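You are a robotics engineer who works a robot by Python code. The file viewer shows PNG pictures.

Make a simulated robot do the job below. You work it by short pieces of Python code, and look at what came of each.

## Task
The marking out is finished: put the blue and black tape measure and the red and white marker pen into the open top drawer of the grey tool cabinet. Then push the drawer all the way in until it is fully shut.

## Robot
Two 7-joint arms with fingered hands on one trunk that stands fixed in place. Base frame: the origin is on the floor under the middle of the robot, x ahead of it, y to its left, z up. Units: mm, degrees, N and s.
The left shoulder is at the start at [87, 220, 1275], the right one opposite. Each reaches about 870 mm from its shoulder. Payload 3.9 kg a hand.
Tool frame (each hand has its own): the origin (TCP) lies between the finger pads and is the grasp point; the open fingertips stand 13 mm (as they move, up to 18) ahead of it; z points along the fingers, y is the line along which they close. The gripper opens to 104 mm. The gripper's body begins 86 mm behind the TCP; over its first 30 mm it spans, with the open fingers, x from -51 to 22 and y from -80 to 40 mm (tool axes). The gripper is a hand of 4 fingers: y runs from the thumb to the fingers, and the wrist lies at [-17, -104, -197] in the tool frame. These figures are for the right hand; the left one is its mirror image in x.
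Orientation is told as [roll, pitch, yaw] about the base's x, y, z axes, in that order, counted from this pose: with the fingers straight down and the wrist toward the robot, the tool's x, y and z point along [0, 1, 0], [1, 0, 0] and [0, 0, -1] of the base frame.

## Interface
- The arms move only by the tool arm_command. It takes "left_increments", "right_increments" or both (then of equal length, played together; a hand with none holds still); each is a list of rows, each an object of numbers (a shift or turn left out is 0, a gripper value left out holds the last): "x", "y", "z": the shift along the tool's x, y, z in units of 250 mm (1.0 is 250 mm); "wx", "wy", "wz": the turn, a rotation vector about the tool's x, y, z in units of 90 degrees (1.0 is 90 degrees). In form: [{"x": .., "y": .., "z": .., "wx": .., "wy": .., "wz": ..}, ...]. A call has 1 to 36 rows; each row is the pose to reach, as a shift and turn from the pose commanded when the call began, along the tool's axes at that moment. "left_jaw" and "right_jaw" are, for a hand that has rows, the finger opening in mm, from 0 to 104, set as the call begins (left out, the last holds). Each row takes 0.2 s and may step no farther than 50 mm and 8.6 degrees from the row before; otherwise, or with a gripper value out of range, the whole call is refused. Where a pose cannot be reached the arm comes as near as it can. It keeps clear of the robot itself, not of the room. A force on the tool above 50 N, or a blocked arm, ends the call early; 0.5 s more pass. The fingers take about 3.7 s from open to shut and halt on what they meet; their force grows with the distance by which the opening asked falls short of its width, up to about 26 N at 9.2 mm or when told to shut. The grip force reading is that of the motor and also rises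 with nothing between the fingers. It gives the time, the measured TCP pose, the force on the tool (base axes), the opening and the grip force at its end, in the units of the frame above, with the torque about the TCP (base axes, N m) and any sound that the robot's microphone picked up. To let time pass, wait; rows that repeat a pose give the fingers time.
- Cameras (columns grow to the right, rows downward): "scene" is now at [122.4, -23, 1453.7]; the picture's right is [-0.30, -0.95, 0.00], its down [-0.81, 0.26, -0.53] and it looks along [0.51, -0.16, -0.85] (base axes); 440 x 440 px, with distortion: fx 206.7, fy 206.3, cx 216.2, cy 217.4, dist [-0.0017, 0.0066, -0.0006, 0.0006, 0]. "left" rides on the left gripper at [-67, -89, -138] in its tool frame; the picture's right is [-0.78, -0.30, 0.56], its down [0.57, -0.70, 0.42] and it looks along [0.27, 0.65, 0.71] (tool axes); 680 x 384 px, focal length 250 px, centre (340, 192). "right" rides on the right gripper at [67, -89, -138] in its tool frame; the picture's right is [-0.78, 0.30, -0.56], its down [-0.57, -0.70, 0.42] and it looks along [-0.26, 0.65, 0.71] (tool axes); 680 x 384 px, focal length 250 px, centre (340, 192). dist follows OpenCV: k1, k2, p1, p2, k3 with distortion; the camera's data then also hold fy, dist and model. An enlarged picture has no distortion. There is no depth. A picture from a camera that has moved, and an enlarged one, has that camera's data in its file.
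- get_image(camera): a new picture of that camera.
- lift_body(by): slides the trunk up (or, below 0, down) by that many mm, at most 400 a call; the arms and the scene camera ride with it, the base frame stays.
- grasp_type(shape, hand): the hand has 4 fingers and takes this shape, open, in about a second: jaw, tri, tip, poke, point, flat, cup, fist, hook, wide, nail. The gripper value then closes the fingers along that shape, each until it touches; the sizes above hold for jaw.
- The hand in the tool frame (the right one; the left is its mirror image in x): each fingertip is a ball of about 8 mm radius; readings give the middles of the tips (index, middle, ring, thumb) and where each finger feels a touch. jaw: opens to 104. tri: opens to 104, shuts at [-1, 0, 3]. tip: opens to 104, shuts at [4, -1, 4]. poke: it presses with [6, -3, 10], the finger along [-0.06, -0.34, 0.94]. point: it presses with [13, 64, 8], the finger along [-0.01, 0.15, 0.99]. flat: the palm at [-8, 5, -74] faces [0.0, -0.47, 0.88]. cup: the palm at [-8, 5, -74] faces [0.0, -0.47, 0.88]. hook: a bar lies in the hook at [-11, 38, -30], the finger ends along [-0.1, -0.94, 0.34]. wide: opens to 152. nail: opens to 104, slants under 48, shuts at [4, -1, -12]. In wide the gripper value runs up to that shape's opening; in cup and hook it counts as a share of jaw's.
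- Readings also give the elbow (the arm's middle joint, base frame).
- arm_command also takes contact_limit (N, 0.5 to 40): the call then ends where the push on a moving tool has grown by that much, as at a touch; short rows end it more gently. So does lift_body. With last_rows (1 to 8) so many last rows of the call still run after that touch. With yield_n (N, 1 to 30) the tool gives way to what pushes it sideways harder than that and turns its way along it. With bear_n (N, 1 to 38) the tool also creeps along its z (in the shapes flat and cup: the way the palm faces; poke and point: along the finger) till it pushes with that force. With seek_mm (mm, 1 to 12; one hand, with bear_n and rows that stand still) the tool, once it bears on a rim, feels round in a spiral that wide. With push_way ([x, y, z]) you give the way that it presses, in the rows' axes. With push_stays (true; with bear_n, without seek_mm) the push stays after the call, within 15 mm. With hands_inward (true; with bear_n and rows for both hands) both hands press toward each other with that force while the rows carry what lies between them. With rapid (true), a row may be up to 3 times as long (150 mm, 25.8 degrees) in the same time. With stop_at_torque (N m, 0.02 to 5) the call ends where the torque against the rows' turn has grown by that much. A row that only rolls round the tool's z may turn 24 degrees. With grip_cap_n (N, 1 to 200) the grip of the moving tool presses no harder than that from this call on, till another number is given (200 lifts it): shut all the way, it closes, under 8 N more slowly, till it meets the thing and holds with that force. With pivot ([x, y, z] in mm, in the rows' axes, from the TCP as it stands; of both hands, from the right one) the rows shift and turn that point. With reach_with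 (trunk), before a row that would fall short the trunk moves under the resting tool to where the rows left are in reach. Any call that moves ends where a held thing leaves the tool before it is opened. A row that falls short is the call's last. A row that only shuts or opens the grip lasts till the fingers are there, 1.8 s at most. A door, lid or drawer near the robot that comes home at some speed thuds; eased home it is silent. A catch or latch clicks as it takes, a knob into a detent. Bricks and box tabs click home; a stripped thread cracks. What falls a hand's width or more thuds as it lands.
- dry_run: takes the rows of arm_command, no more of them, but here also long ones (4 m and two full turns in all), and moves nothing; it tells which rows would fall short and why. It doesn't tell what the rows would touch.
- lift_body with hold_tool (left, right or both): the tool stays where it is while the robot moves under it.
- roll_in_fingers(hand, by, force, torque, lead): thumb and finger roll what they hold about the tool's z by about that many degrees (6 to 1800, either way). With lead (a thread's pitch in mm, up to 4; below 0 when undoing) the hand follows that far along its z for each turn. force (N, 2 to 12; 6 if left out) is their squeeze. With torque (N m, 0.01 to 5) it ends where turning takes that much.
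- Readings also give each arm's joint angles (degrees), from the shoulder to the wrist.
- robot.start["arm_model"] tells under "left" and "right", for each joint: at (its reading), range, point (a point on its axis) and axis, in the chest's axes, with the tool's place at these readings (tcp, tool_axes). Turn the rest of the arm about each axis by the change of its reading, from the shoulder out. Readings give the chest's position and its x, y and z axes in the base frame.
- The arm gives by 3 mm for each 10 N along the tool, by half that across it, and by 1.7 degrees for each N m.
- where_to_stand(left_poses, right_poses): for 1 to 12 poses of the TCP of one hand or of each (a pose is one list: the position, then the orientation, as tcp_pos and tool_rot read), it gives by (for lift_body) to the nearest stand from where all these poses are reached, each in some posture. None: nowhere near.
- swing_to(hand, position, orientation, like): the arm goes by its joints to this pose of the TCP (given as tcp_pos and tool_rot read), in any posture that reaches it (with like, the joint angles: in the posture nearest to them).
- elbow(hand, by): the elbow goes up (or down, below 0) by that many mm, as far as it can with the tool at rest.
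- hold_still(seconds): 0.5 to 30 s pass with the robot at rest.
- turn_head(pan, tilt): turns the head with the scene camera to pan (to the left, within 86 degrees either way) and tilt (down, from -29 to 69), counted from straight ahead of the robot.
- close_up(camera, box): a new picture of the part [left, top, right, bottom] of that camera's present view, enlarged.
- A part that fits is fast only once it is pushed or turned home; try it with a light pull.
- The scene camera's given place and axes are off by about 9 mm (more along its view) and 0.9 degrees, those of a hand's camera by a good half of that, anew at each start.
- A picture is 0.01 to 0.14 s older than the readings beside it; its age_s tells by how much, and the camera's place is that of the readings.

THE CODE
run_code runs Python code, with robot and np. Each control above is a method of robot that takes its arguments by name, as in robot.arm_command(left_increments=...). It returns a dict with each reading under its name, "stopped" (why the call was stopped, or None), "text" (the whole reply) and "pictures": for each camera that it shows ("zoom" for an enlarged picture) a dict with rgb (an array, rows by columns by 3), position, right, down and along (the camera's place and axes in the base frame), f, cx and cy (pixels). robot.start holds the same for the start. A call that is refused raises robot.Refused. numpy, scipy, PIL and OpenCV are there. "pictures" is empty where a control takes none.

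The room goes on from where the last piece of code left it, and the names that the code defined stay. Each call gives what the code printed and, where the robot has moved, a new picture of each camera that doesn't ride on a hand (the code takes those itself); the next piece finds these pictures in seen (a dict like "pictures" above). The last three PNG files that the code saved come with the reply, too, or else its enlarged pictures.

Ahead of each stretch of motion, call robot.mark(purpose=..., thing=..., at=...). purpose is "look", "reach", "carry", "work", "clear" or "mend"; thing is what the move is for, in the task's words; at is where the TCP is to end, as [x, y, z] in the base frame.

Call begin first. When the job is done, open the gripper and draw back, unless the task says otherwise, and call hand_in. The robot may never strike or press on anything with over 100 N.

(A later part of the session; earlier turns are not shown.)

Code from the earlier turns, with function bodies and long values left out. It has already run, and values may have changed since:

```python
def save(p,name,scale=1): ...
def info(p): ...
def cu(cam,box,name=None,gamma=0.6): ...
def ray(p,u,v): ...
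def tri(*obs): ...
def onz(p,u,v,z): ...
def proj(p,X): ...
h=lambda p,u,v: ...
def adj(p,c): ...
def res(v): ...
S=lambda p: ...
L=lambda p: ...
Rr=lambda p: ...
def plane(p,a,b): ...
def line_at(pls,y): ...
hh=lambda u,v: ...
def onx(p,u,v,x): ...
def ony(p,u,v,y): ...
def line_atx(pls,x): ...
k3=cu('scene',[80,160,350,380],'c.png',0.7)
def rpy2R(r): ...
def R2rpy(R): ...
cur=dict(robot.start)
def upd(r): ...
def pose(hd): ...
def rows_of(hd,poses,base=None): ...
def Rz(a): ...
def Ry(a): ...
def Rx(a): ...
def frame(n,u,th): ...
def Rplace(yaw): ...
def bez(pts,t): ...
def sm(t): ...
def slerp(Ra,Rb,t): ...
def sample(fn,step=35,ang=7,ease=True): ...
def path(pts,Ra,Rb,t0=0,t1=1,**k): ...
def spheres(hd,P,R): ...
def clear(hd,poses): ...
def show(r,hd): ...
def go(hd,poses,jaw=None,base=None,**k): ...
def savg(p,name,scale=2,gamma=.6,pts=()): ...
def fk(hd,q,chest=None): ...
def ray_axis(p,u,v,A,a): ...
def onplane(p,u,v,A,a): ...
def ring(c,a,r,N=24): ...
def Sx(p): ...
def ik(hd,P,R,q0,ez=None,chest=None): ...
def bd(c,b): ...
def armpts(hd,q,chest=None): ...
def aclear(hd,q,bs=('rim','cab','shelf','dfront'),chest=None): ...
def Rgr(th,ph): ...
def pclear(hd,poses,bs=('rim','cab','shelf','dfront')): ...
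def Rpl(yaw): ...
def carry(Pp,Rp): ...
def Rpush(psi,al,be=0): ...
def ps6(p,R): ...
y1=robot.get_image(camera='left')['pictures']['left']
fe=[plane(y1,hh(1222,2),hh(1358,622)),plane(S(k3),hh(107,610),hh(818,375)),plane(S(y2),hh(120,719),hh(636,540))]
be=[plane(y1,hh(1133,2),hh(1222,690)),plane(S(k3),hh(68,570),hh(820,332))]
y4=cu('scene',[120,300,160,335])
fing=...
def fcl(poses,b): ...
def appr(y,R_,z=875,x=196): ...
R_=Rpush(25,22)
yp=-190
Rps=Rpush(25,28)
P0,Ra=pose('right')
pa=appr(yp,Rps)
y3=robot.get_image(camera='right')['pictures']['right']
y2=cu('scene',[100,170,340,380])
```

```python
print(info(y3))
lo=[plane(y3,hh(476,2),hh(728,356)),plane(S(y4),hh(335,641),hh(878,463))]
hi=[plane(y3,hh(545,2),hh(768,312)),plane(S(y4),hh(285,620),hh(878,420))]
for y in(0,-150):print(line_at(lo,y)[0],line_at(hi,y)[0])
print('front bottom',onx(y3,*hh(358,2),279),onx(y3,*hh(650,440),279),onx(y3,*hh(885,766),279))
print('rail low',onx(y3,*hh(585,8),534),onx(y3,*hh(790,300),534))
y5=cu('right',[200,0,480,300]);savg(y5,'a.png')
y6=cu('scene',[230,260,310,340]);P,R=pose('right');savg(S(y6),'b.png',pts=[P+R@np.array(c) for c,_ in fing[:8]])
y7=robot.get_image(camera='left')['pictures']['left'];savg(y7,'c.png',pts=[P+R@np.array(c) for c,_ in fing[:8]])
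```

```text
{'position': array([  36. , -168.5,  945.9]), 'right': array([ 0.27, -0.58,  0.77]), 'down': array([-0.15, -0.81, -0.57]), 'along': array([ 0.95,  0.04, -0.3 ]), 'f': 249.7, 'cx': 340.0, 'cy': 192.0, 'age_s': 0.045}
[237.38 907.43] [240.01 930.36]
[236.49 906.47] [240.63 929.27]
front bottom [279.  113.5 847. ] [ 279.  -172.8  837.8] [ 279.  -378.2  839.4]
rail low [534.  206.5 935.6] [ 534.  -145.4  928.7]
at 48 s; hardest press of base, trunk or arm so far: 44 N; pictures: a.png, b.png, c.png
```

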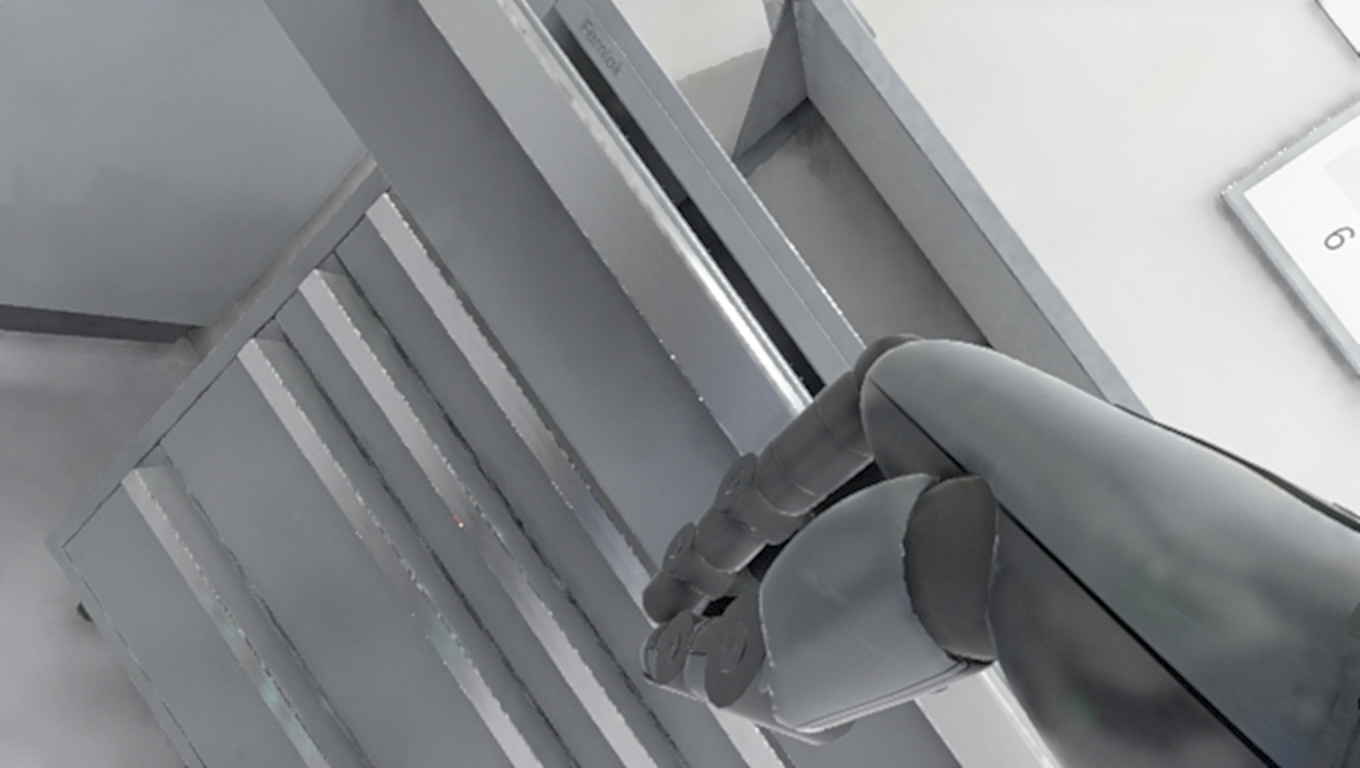

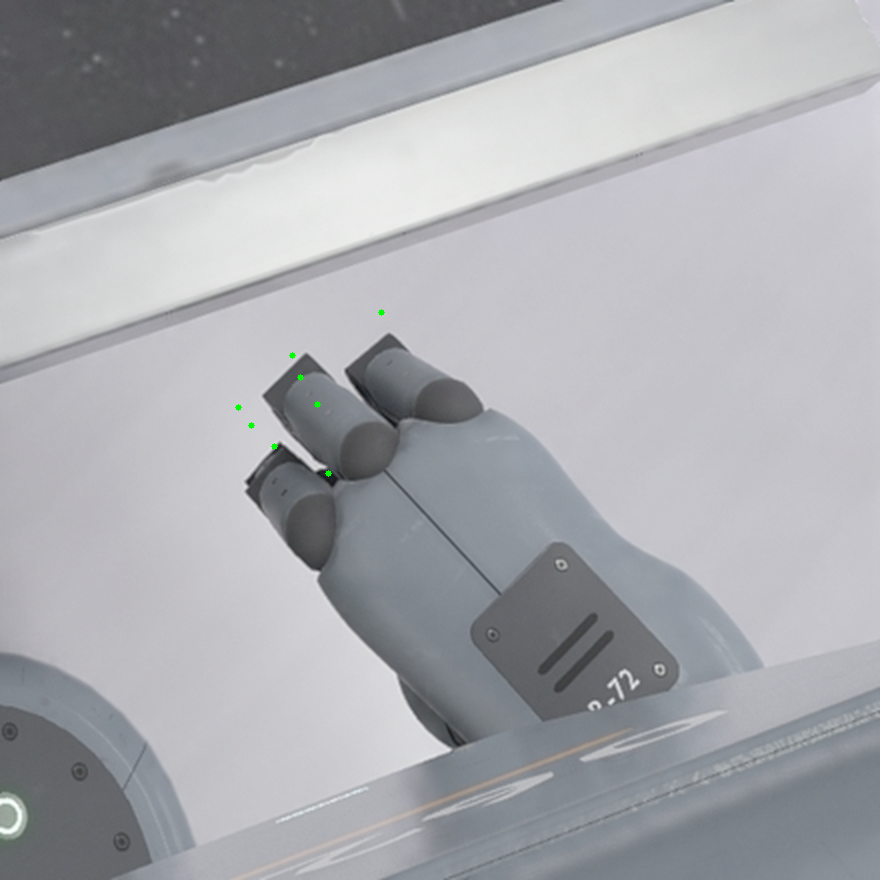

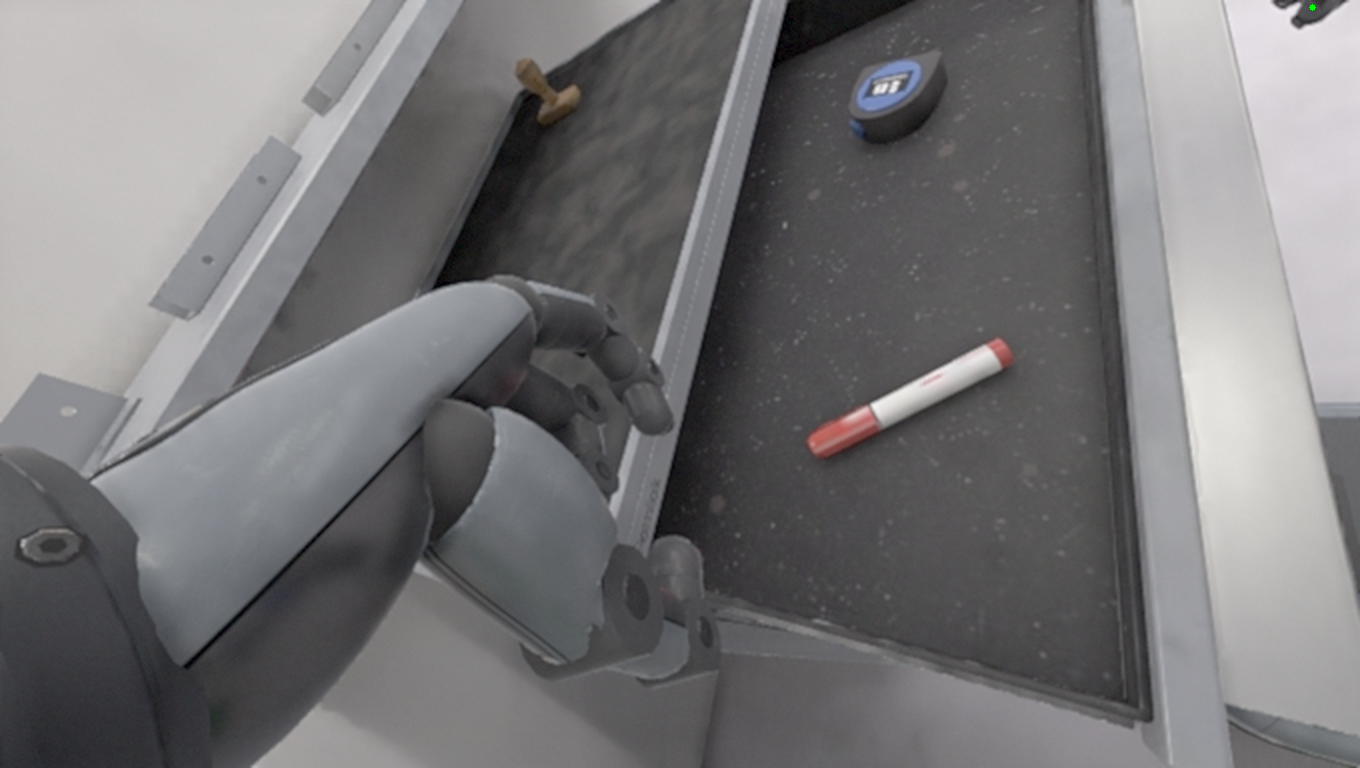

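```python
zp=888
robot.mark(purpose='work',thing='top drawer of the grey tool cabinet',at=[476,yp,zp])
r=go('right',[([x,yp,z],Rps) for x,z in[(201,881),(206,886),(211,zp),(216,zp),(221,zp),(226,zp),(231,zp),(236,zp),(241,zp)]],contact_limit=25)
if not r['stopped'] and abs(cur['right_force'][0])<20:
    xs=np.r_[246,254,np.arange(266,435,14),442,447]
    print(robot.dry_run(right_increments=rows_of('right',[([x,yp,zp],Rps) for x in xs]))['text'])
    r=go('right',[([x,yp,zp],Rps) for x in xs])
y3=robot.get_image(camera='right')['pictures']['right'];savg(y3,'a.png')
y2=cu('scene',[100,150,320,330]);savg(S(y2),'b.png')
y7=robot.get_image(camera='left')['pictures']['left'];savg(y7,'c.png')
```

```text
stopped: None t 50.0
  right_tcp_pos [238.6, -189.3, 885.9]
  right_tool_rot [-12.7, -25.2, 27.7]
  right_force [-4.0, 0.1, -0.1]
  right_torque [-0.02, -0.15, 0.02]
  right_finger_gap 0.1
  right_gripper_force 3.0
  right_shape tri
  right_fingertips [[6.5, 3.9, 4.3], [-11.2, 2.2, 2.8], [-29.7, -6.2, -59.1], [-0.3, -7.2, 3.4]]
  right_touch [None, [-14.4, 40.5, -23.5], None, None]
  right_joint angles [-29.2, 61.8, -54.4, 105.5, -102.5, -41.0, 126.2]
  right_elbow [-36.3, -460.0, 1269.9]
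  right joints allow a turn about the tool's z of [140.0, -300.0]
  chest position [-0.8, 0.1, 1405.8]
  hardest press of base, trunk or arm so far 44 N
  stops so far 1
every row is in reach
right fingertips at the last pose, as now bent (base frame): [[451.0, -183.0, 885.0], [456.0, -201.0, 889.0], [427.0, -221.0, 944.0], [444.0, -194.0, 883.0]]
stopped: None t 53.9
  right_tcp_pos [447.1, -190.9, 890.2]
  right_tool_rot [-12.8, -25.2, 27.7]
  right_force [-3.9, -0.4, 1.8]
  right_torque [0.01, -0.22, -0.01]
  right_finger_gap 0.1
  right_gripper_force 2.7
  right_shape tri
  right_fingertips [[7.8, 4.9, 4.4], [-11.2, 2.2, 2.8], [-29.7, -6.2, -59.1], [-0.3, -7.2, 3.4]]
  right_touch [None, [-13.4, 38.7, -21.6], None, None]
  right_joint angles [-8.2, 50.2, -46.1, 93.4, -82.4, -20.4, 113.2]
  right_elbow [53.0, -429.6, 1204.8]
  right joints allow a turn about the tool's z of [120.0, -100.0]
  chest position [-0.8, -0.1, 1405.8]
  hardest press of base, trunk or arm so far 44 N
  stops so far 1
at 54 s; hardest press of base, trunk or arm so far: 44 N; pictures: scene, a.png, b.png, c.png
```

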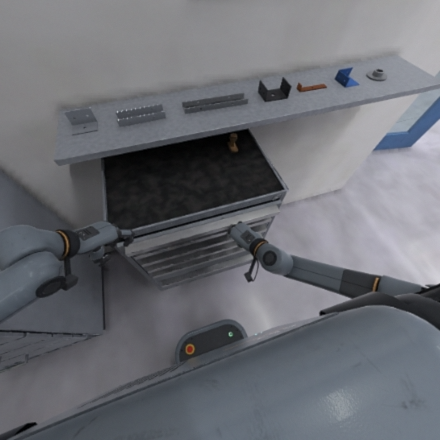

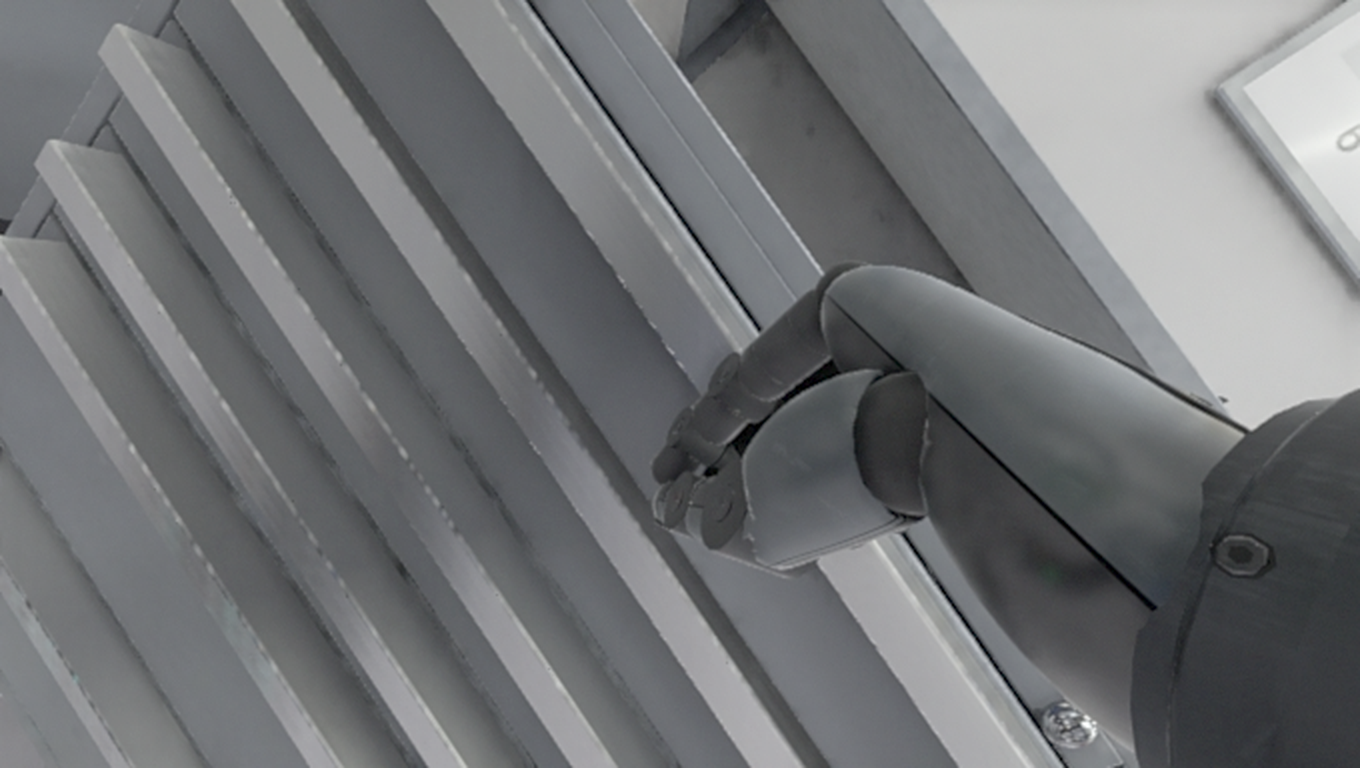

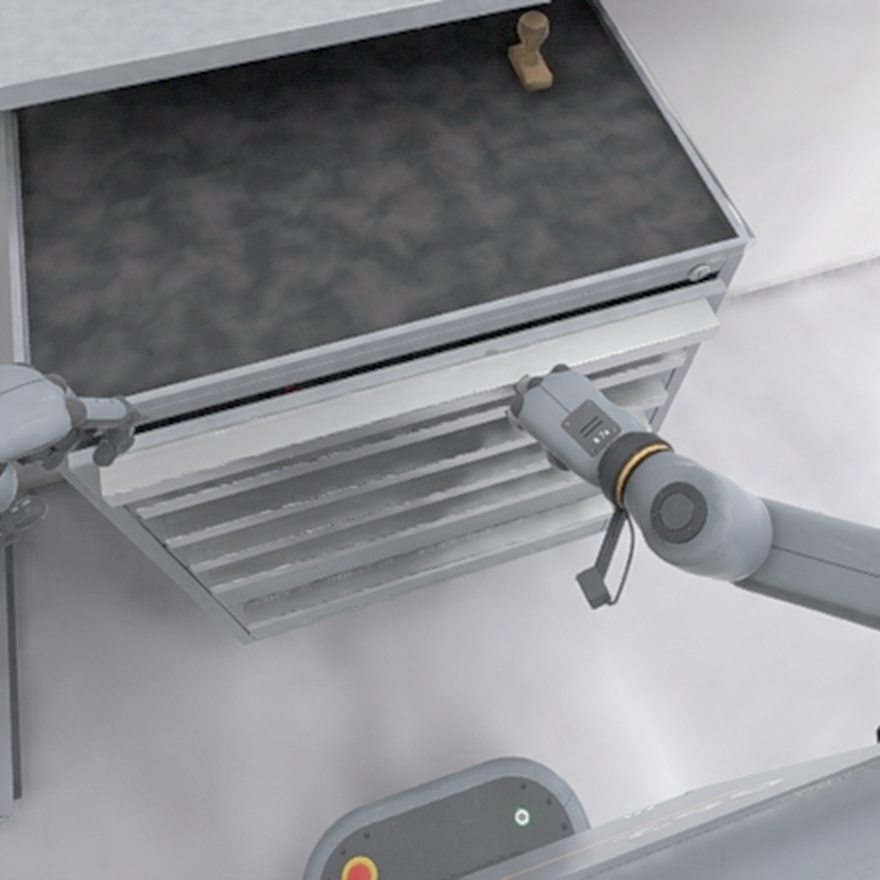

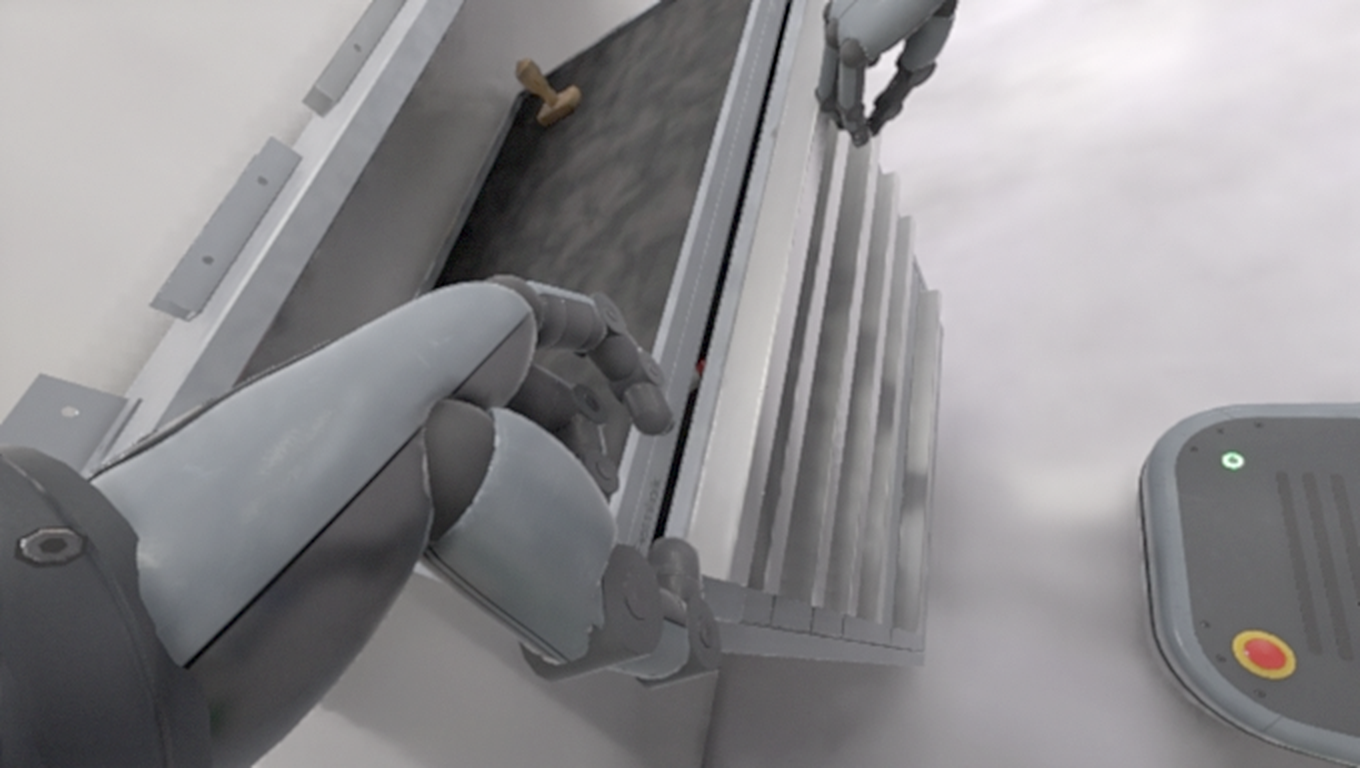

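```python
P,R=pose('right')
r=go('right',[(P+[k,0,0],R) for k in np.r_[np.arange(3.5,18,3.5),np.arange(20,44,2)]],contact_limit=14)
y8=cu('left',[300,230,480,350]);savg(y8,'a.png',gamma=.8)
y9=cu('scene',[255,195,300,240]);savg(y9,'b.png',gamma=.8)
```

```text
stopped: stopped in row 13 (right hand): the force on the tool changed by as much as was asked; the commanded pose now lies on the row's line, as far along as the tool got t 57.0
  right_tcp_pos [471.7, -189.5, 891.6]
  right_tool_rot [-13.0, -25.6, 28.2]
  right_force [-5.1, -0.5, 2.0]
  right_torque [0.08, -0.3, -0.01]
  right_finger_gap 0.1
  right_gripper_force 3.1
  right_shape tri
  right_fingertips [[6.5, 4.4, 4.1], [-11.8, 0.7, 2.6], [-29.7, -6.2, -59.1], [-0.3, -7.2, 3.4]]
  right_touch [None, [-13.5, 36.1, -21.7], None, None]
  right_joint angles [-4.9, 48.5, -45.5, 90.2, -82.4, -18.0, 113.8]
  right_elbow [66.4, -424.9, 1199.2]
  right joints allow a turn about the tool's z of [120.0, -90.0]
  chest position [-1.3, 0.1, 1404.6]
  heard click
  hardest press of base, trunk or arm so far 44 N
  stops so far 1
  stopped in row 13 (right hand) the force on the tool changed by as much as was asked; the commanded pose now lies on the row's line, as far along as the tool got
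at 57 s; hardest press of base, trunk or arm so far: 44 N; pictures: scene, a.png, b.png
```

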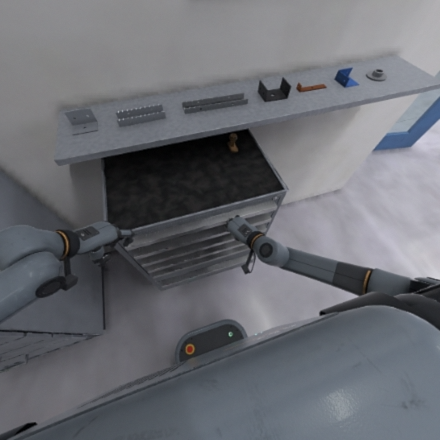

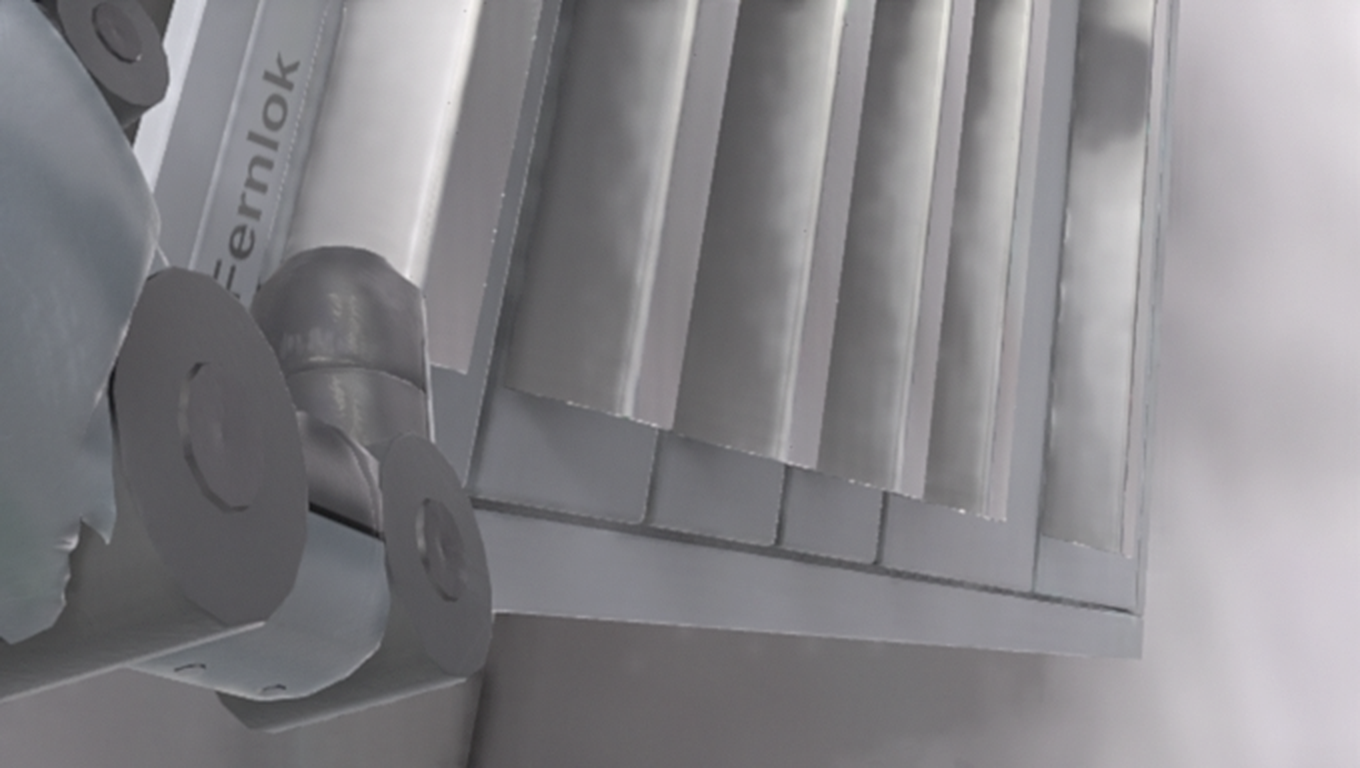

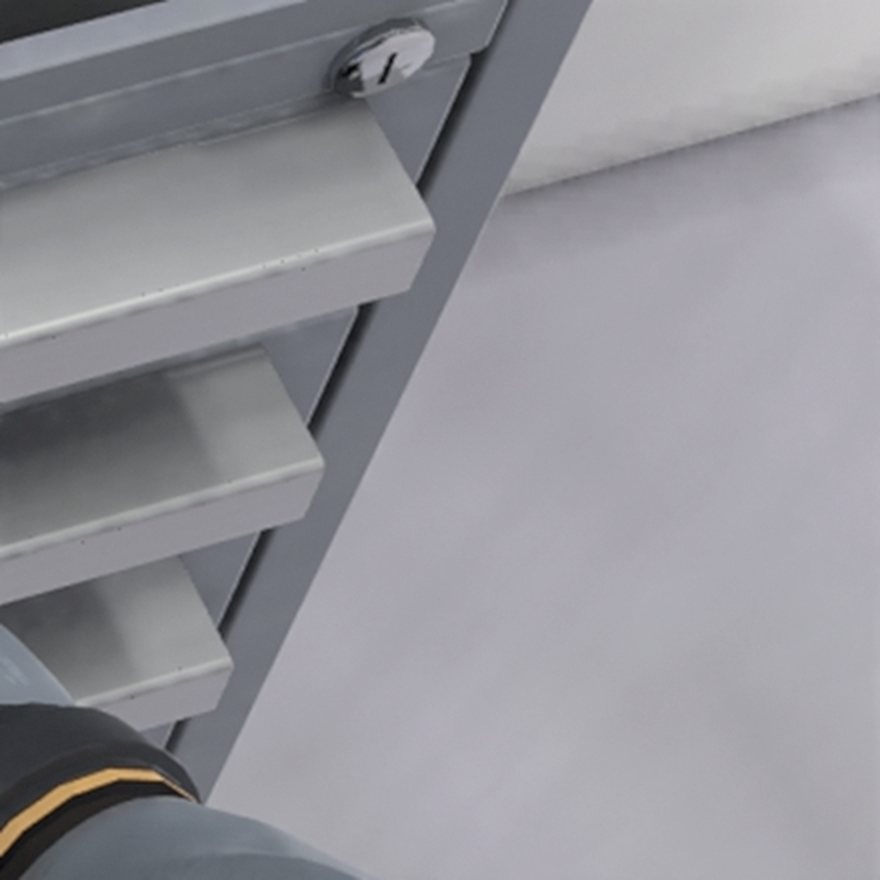

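```python
y9=cu('scene',[240,195,300,275]);savg(y9,'a.png',gamma=.8,scale=2.5)
y10=cu('right',[490,300,640,384]);savg(y10,'b.png',gamma=.8)
y11=cu('scene',[268,192,288,212]);savg(y11,'c.png',gamma=.8)
```

```text
at 57 s; hardest press of base, trunk or arm so far: 44 N; pictures: a.png, b.png, c.png
```

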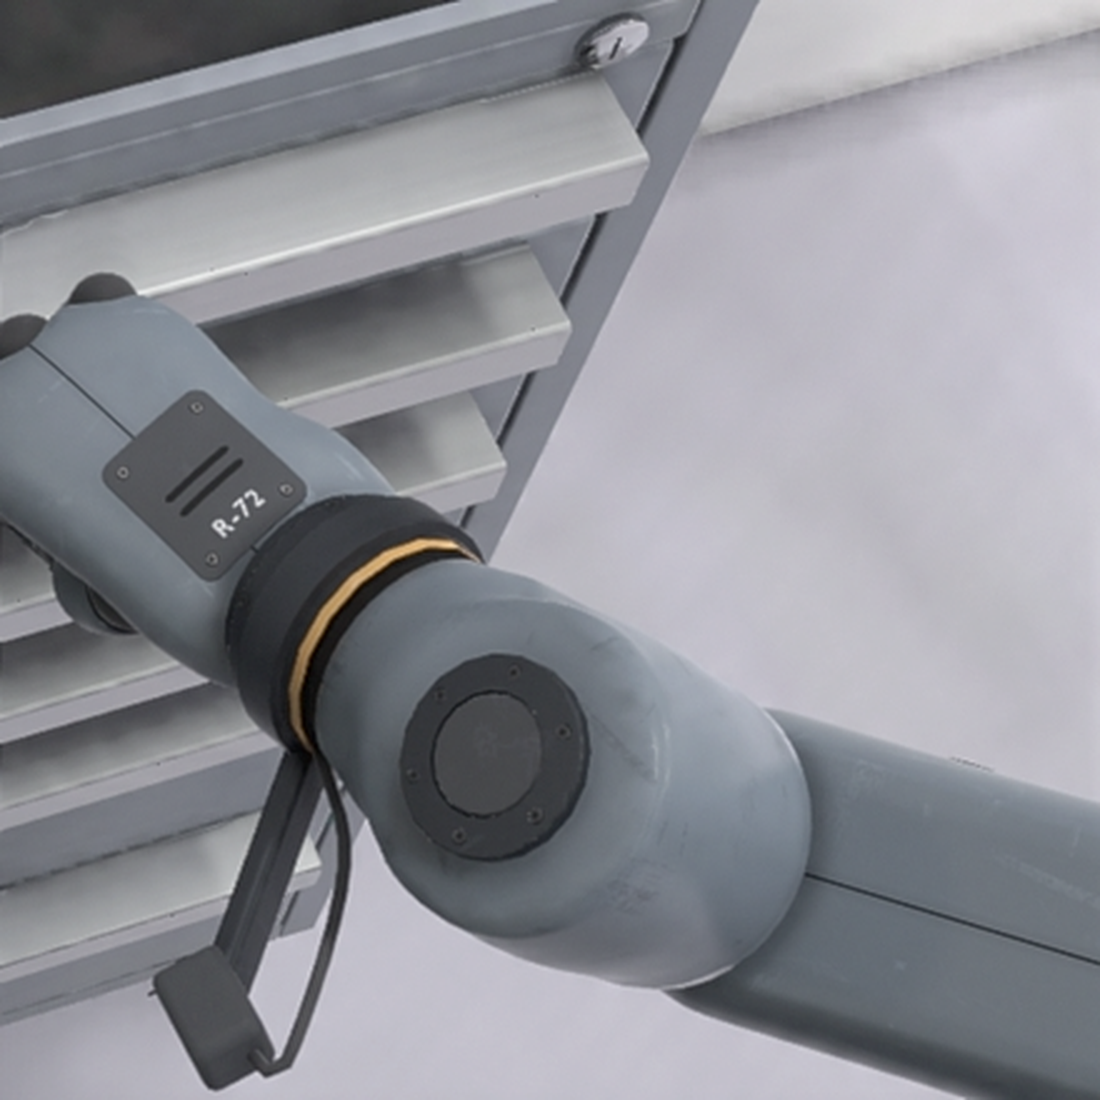

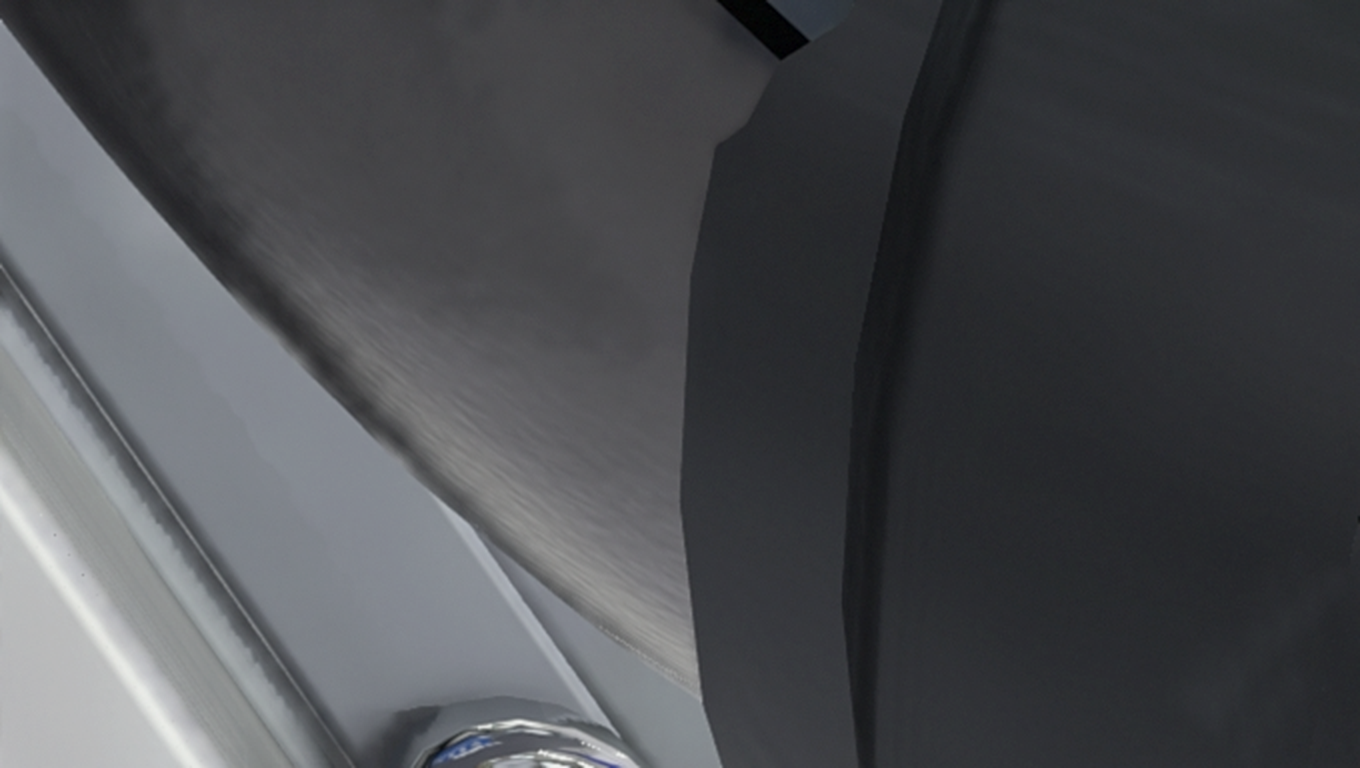

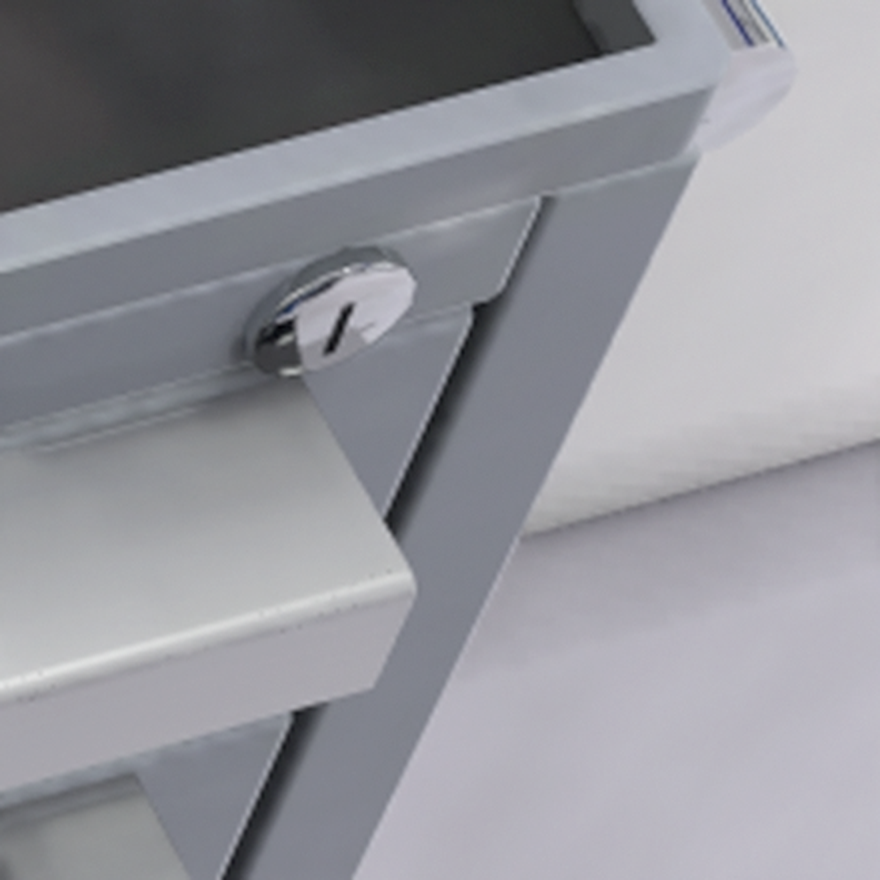

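```python
P,R=pose('right');Pe=np.array([350,-230,935.])
pa=path([P,P+[-70,0,0],Pe],R,R,step=12)
assert 'every row' in robot.dry_run(right_increments=rows_of('right',pa))['text']
robot.mark(purpose='clear',thing='top drawer of the grey tool cabinet',at=Pe.tolist())
r=robot.arm_command(right_increments=rows_of('right',pa),left_increments=[{}]*len(pa),right_jaw=90,left_jaw=90);show(r,'right');print(cur['left_finger_gap'])
y9=cu('scene',[240,195,300,275]);savg(y9,'a.png',gamma=.8,scale=2.5)
y2=cu('scene',[50,50,400,330]);savg(y2,'b.png',gamma=.7,scale=2.5)
```

```text
stopped: None t 60.1
  right_tcp_pos [352.5, -231.3, 933.7]
  right_tool_rot [-12.7, -25.0, 27.9]
  right_force [-0.3, 0.0, 0.5]
  right_torque [0.0, -0.04, -0.01]
  right_finger_gap 89.5
  right_gripper_force 0.1
  right_shape tri
  right_fingertips [[11.9, 53.0, 4.4], [-10.6, 53.5, 3.9], [-30.5, -7.2, -54.7], [-0.1, -54.1, 2.3]]
  right_joint angles [-24.0, 67.3, -42.1, 109.9, -90.1, -27.0, 124.3]
  right_elbow [-0.3, -480.4, 1282.1]
  right joints allow a turn about the tool's z of [130.0, -100.0]
  chest position [-0.1, -0.6, 1405.4]
  hardest press of base, trunk or arm so far 44 N
  stops so far 1
89.9
at 60 s; hardest press of base, trunk or arm so far: 44 N; pictures: scene, a.png, b.png
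```

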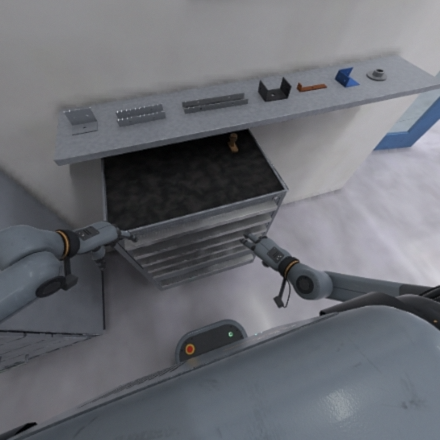

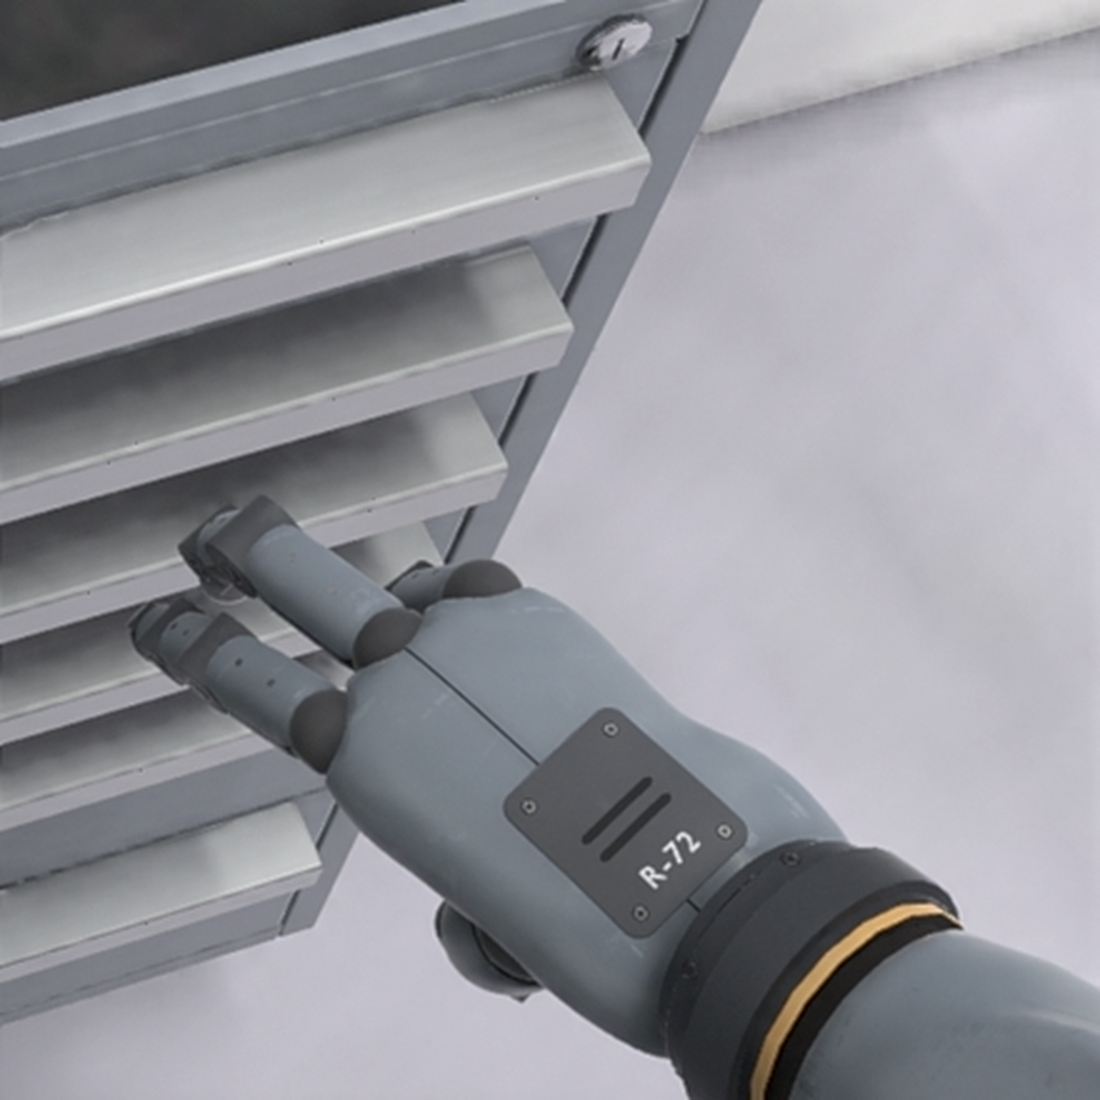

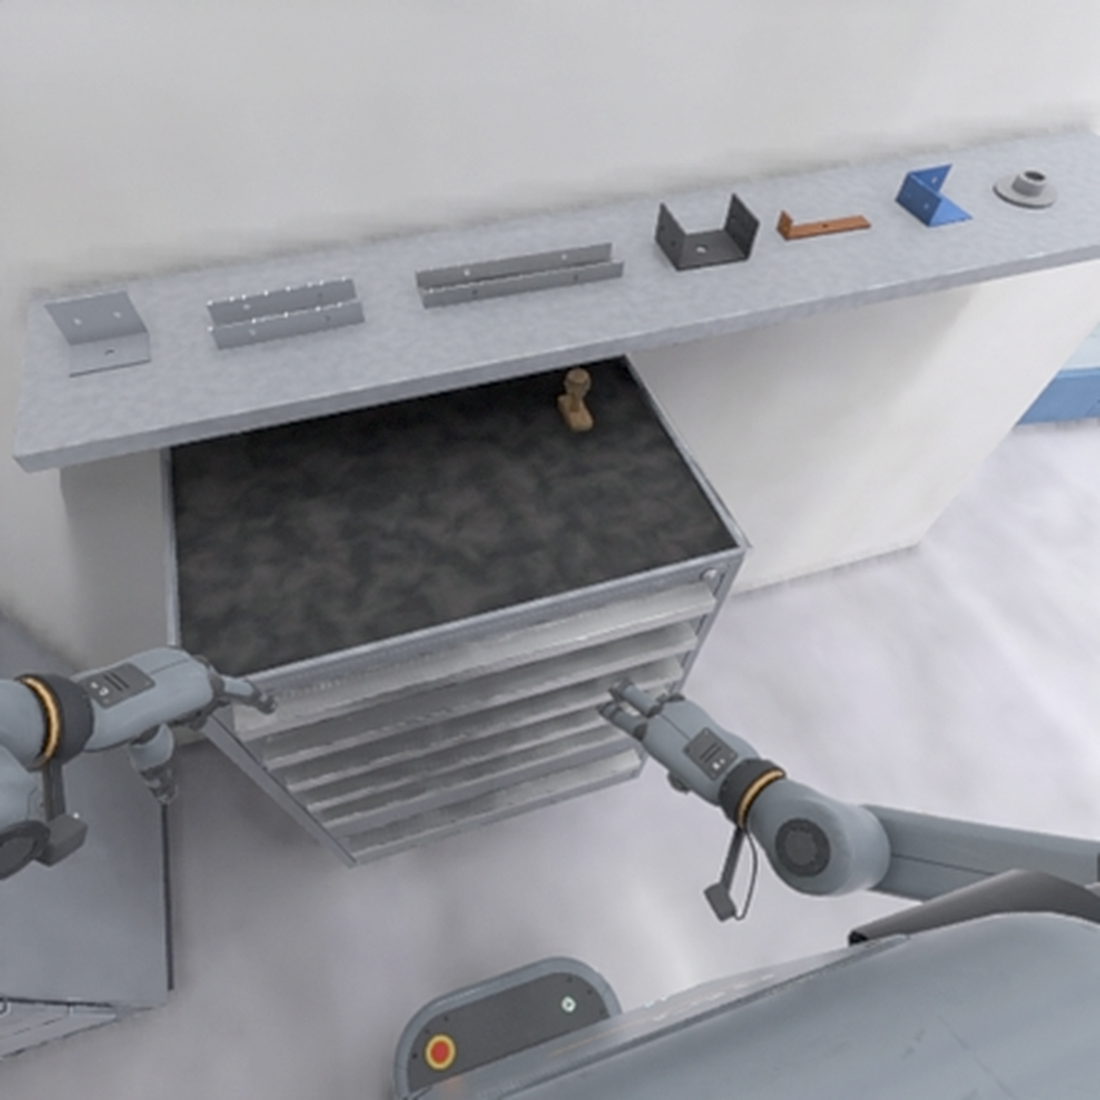

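Request:
hand_in()

```text
Handed in.
```

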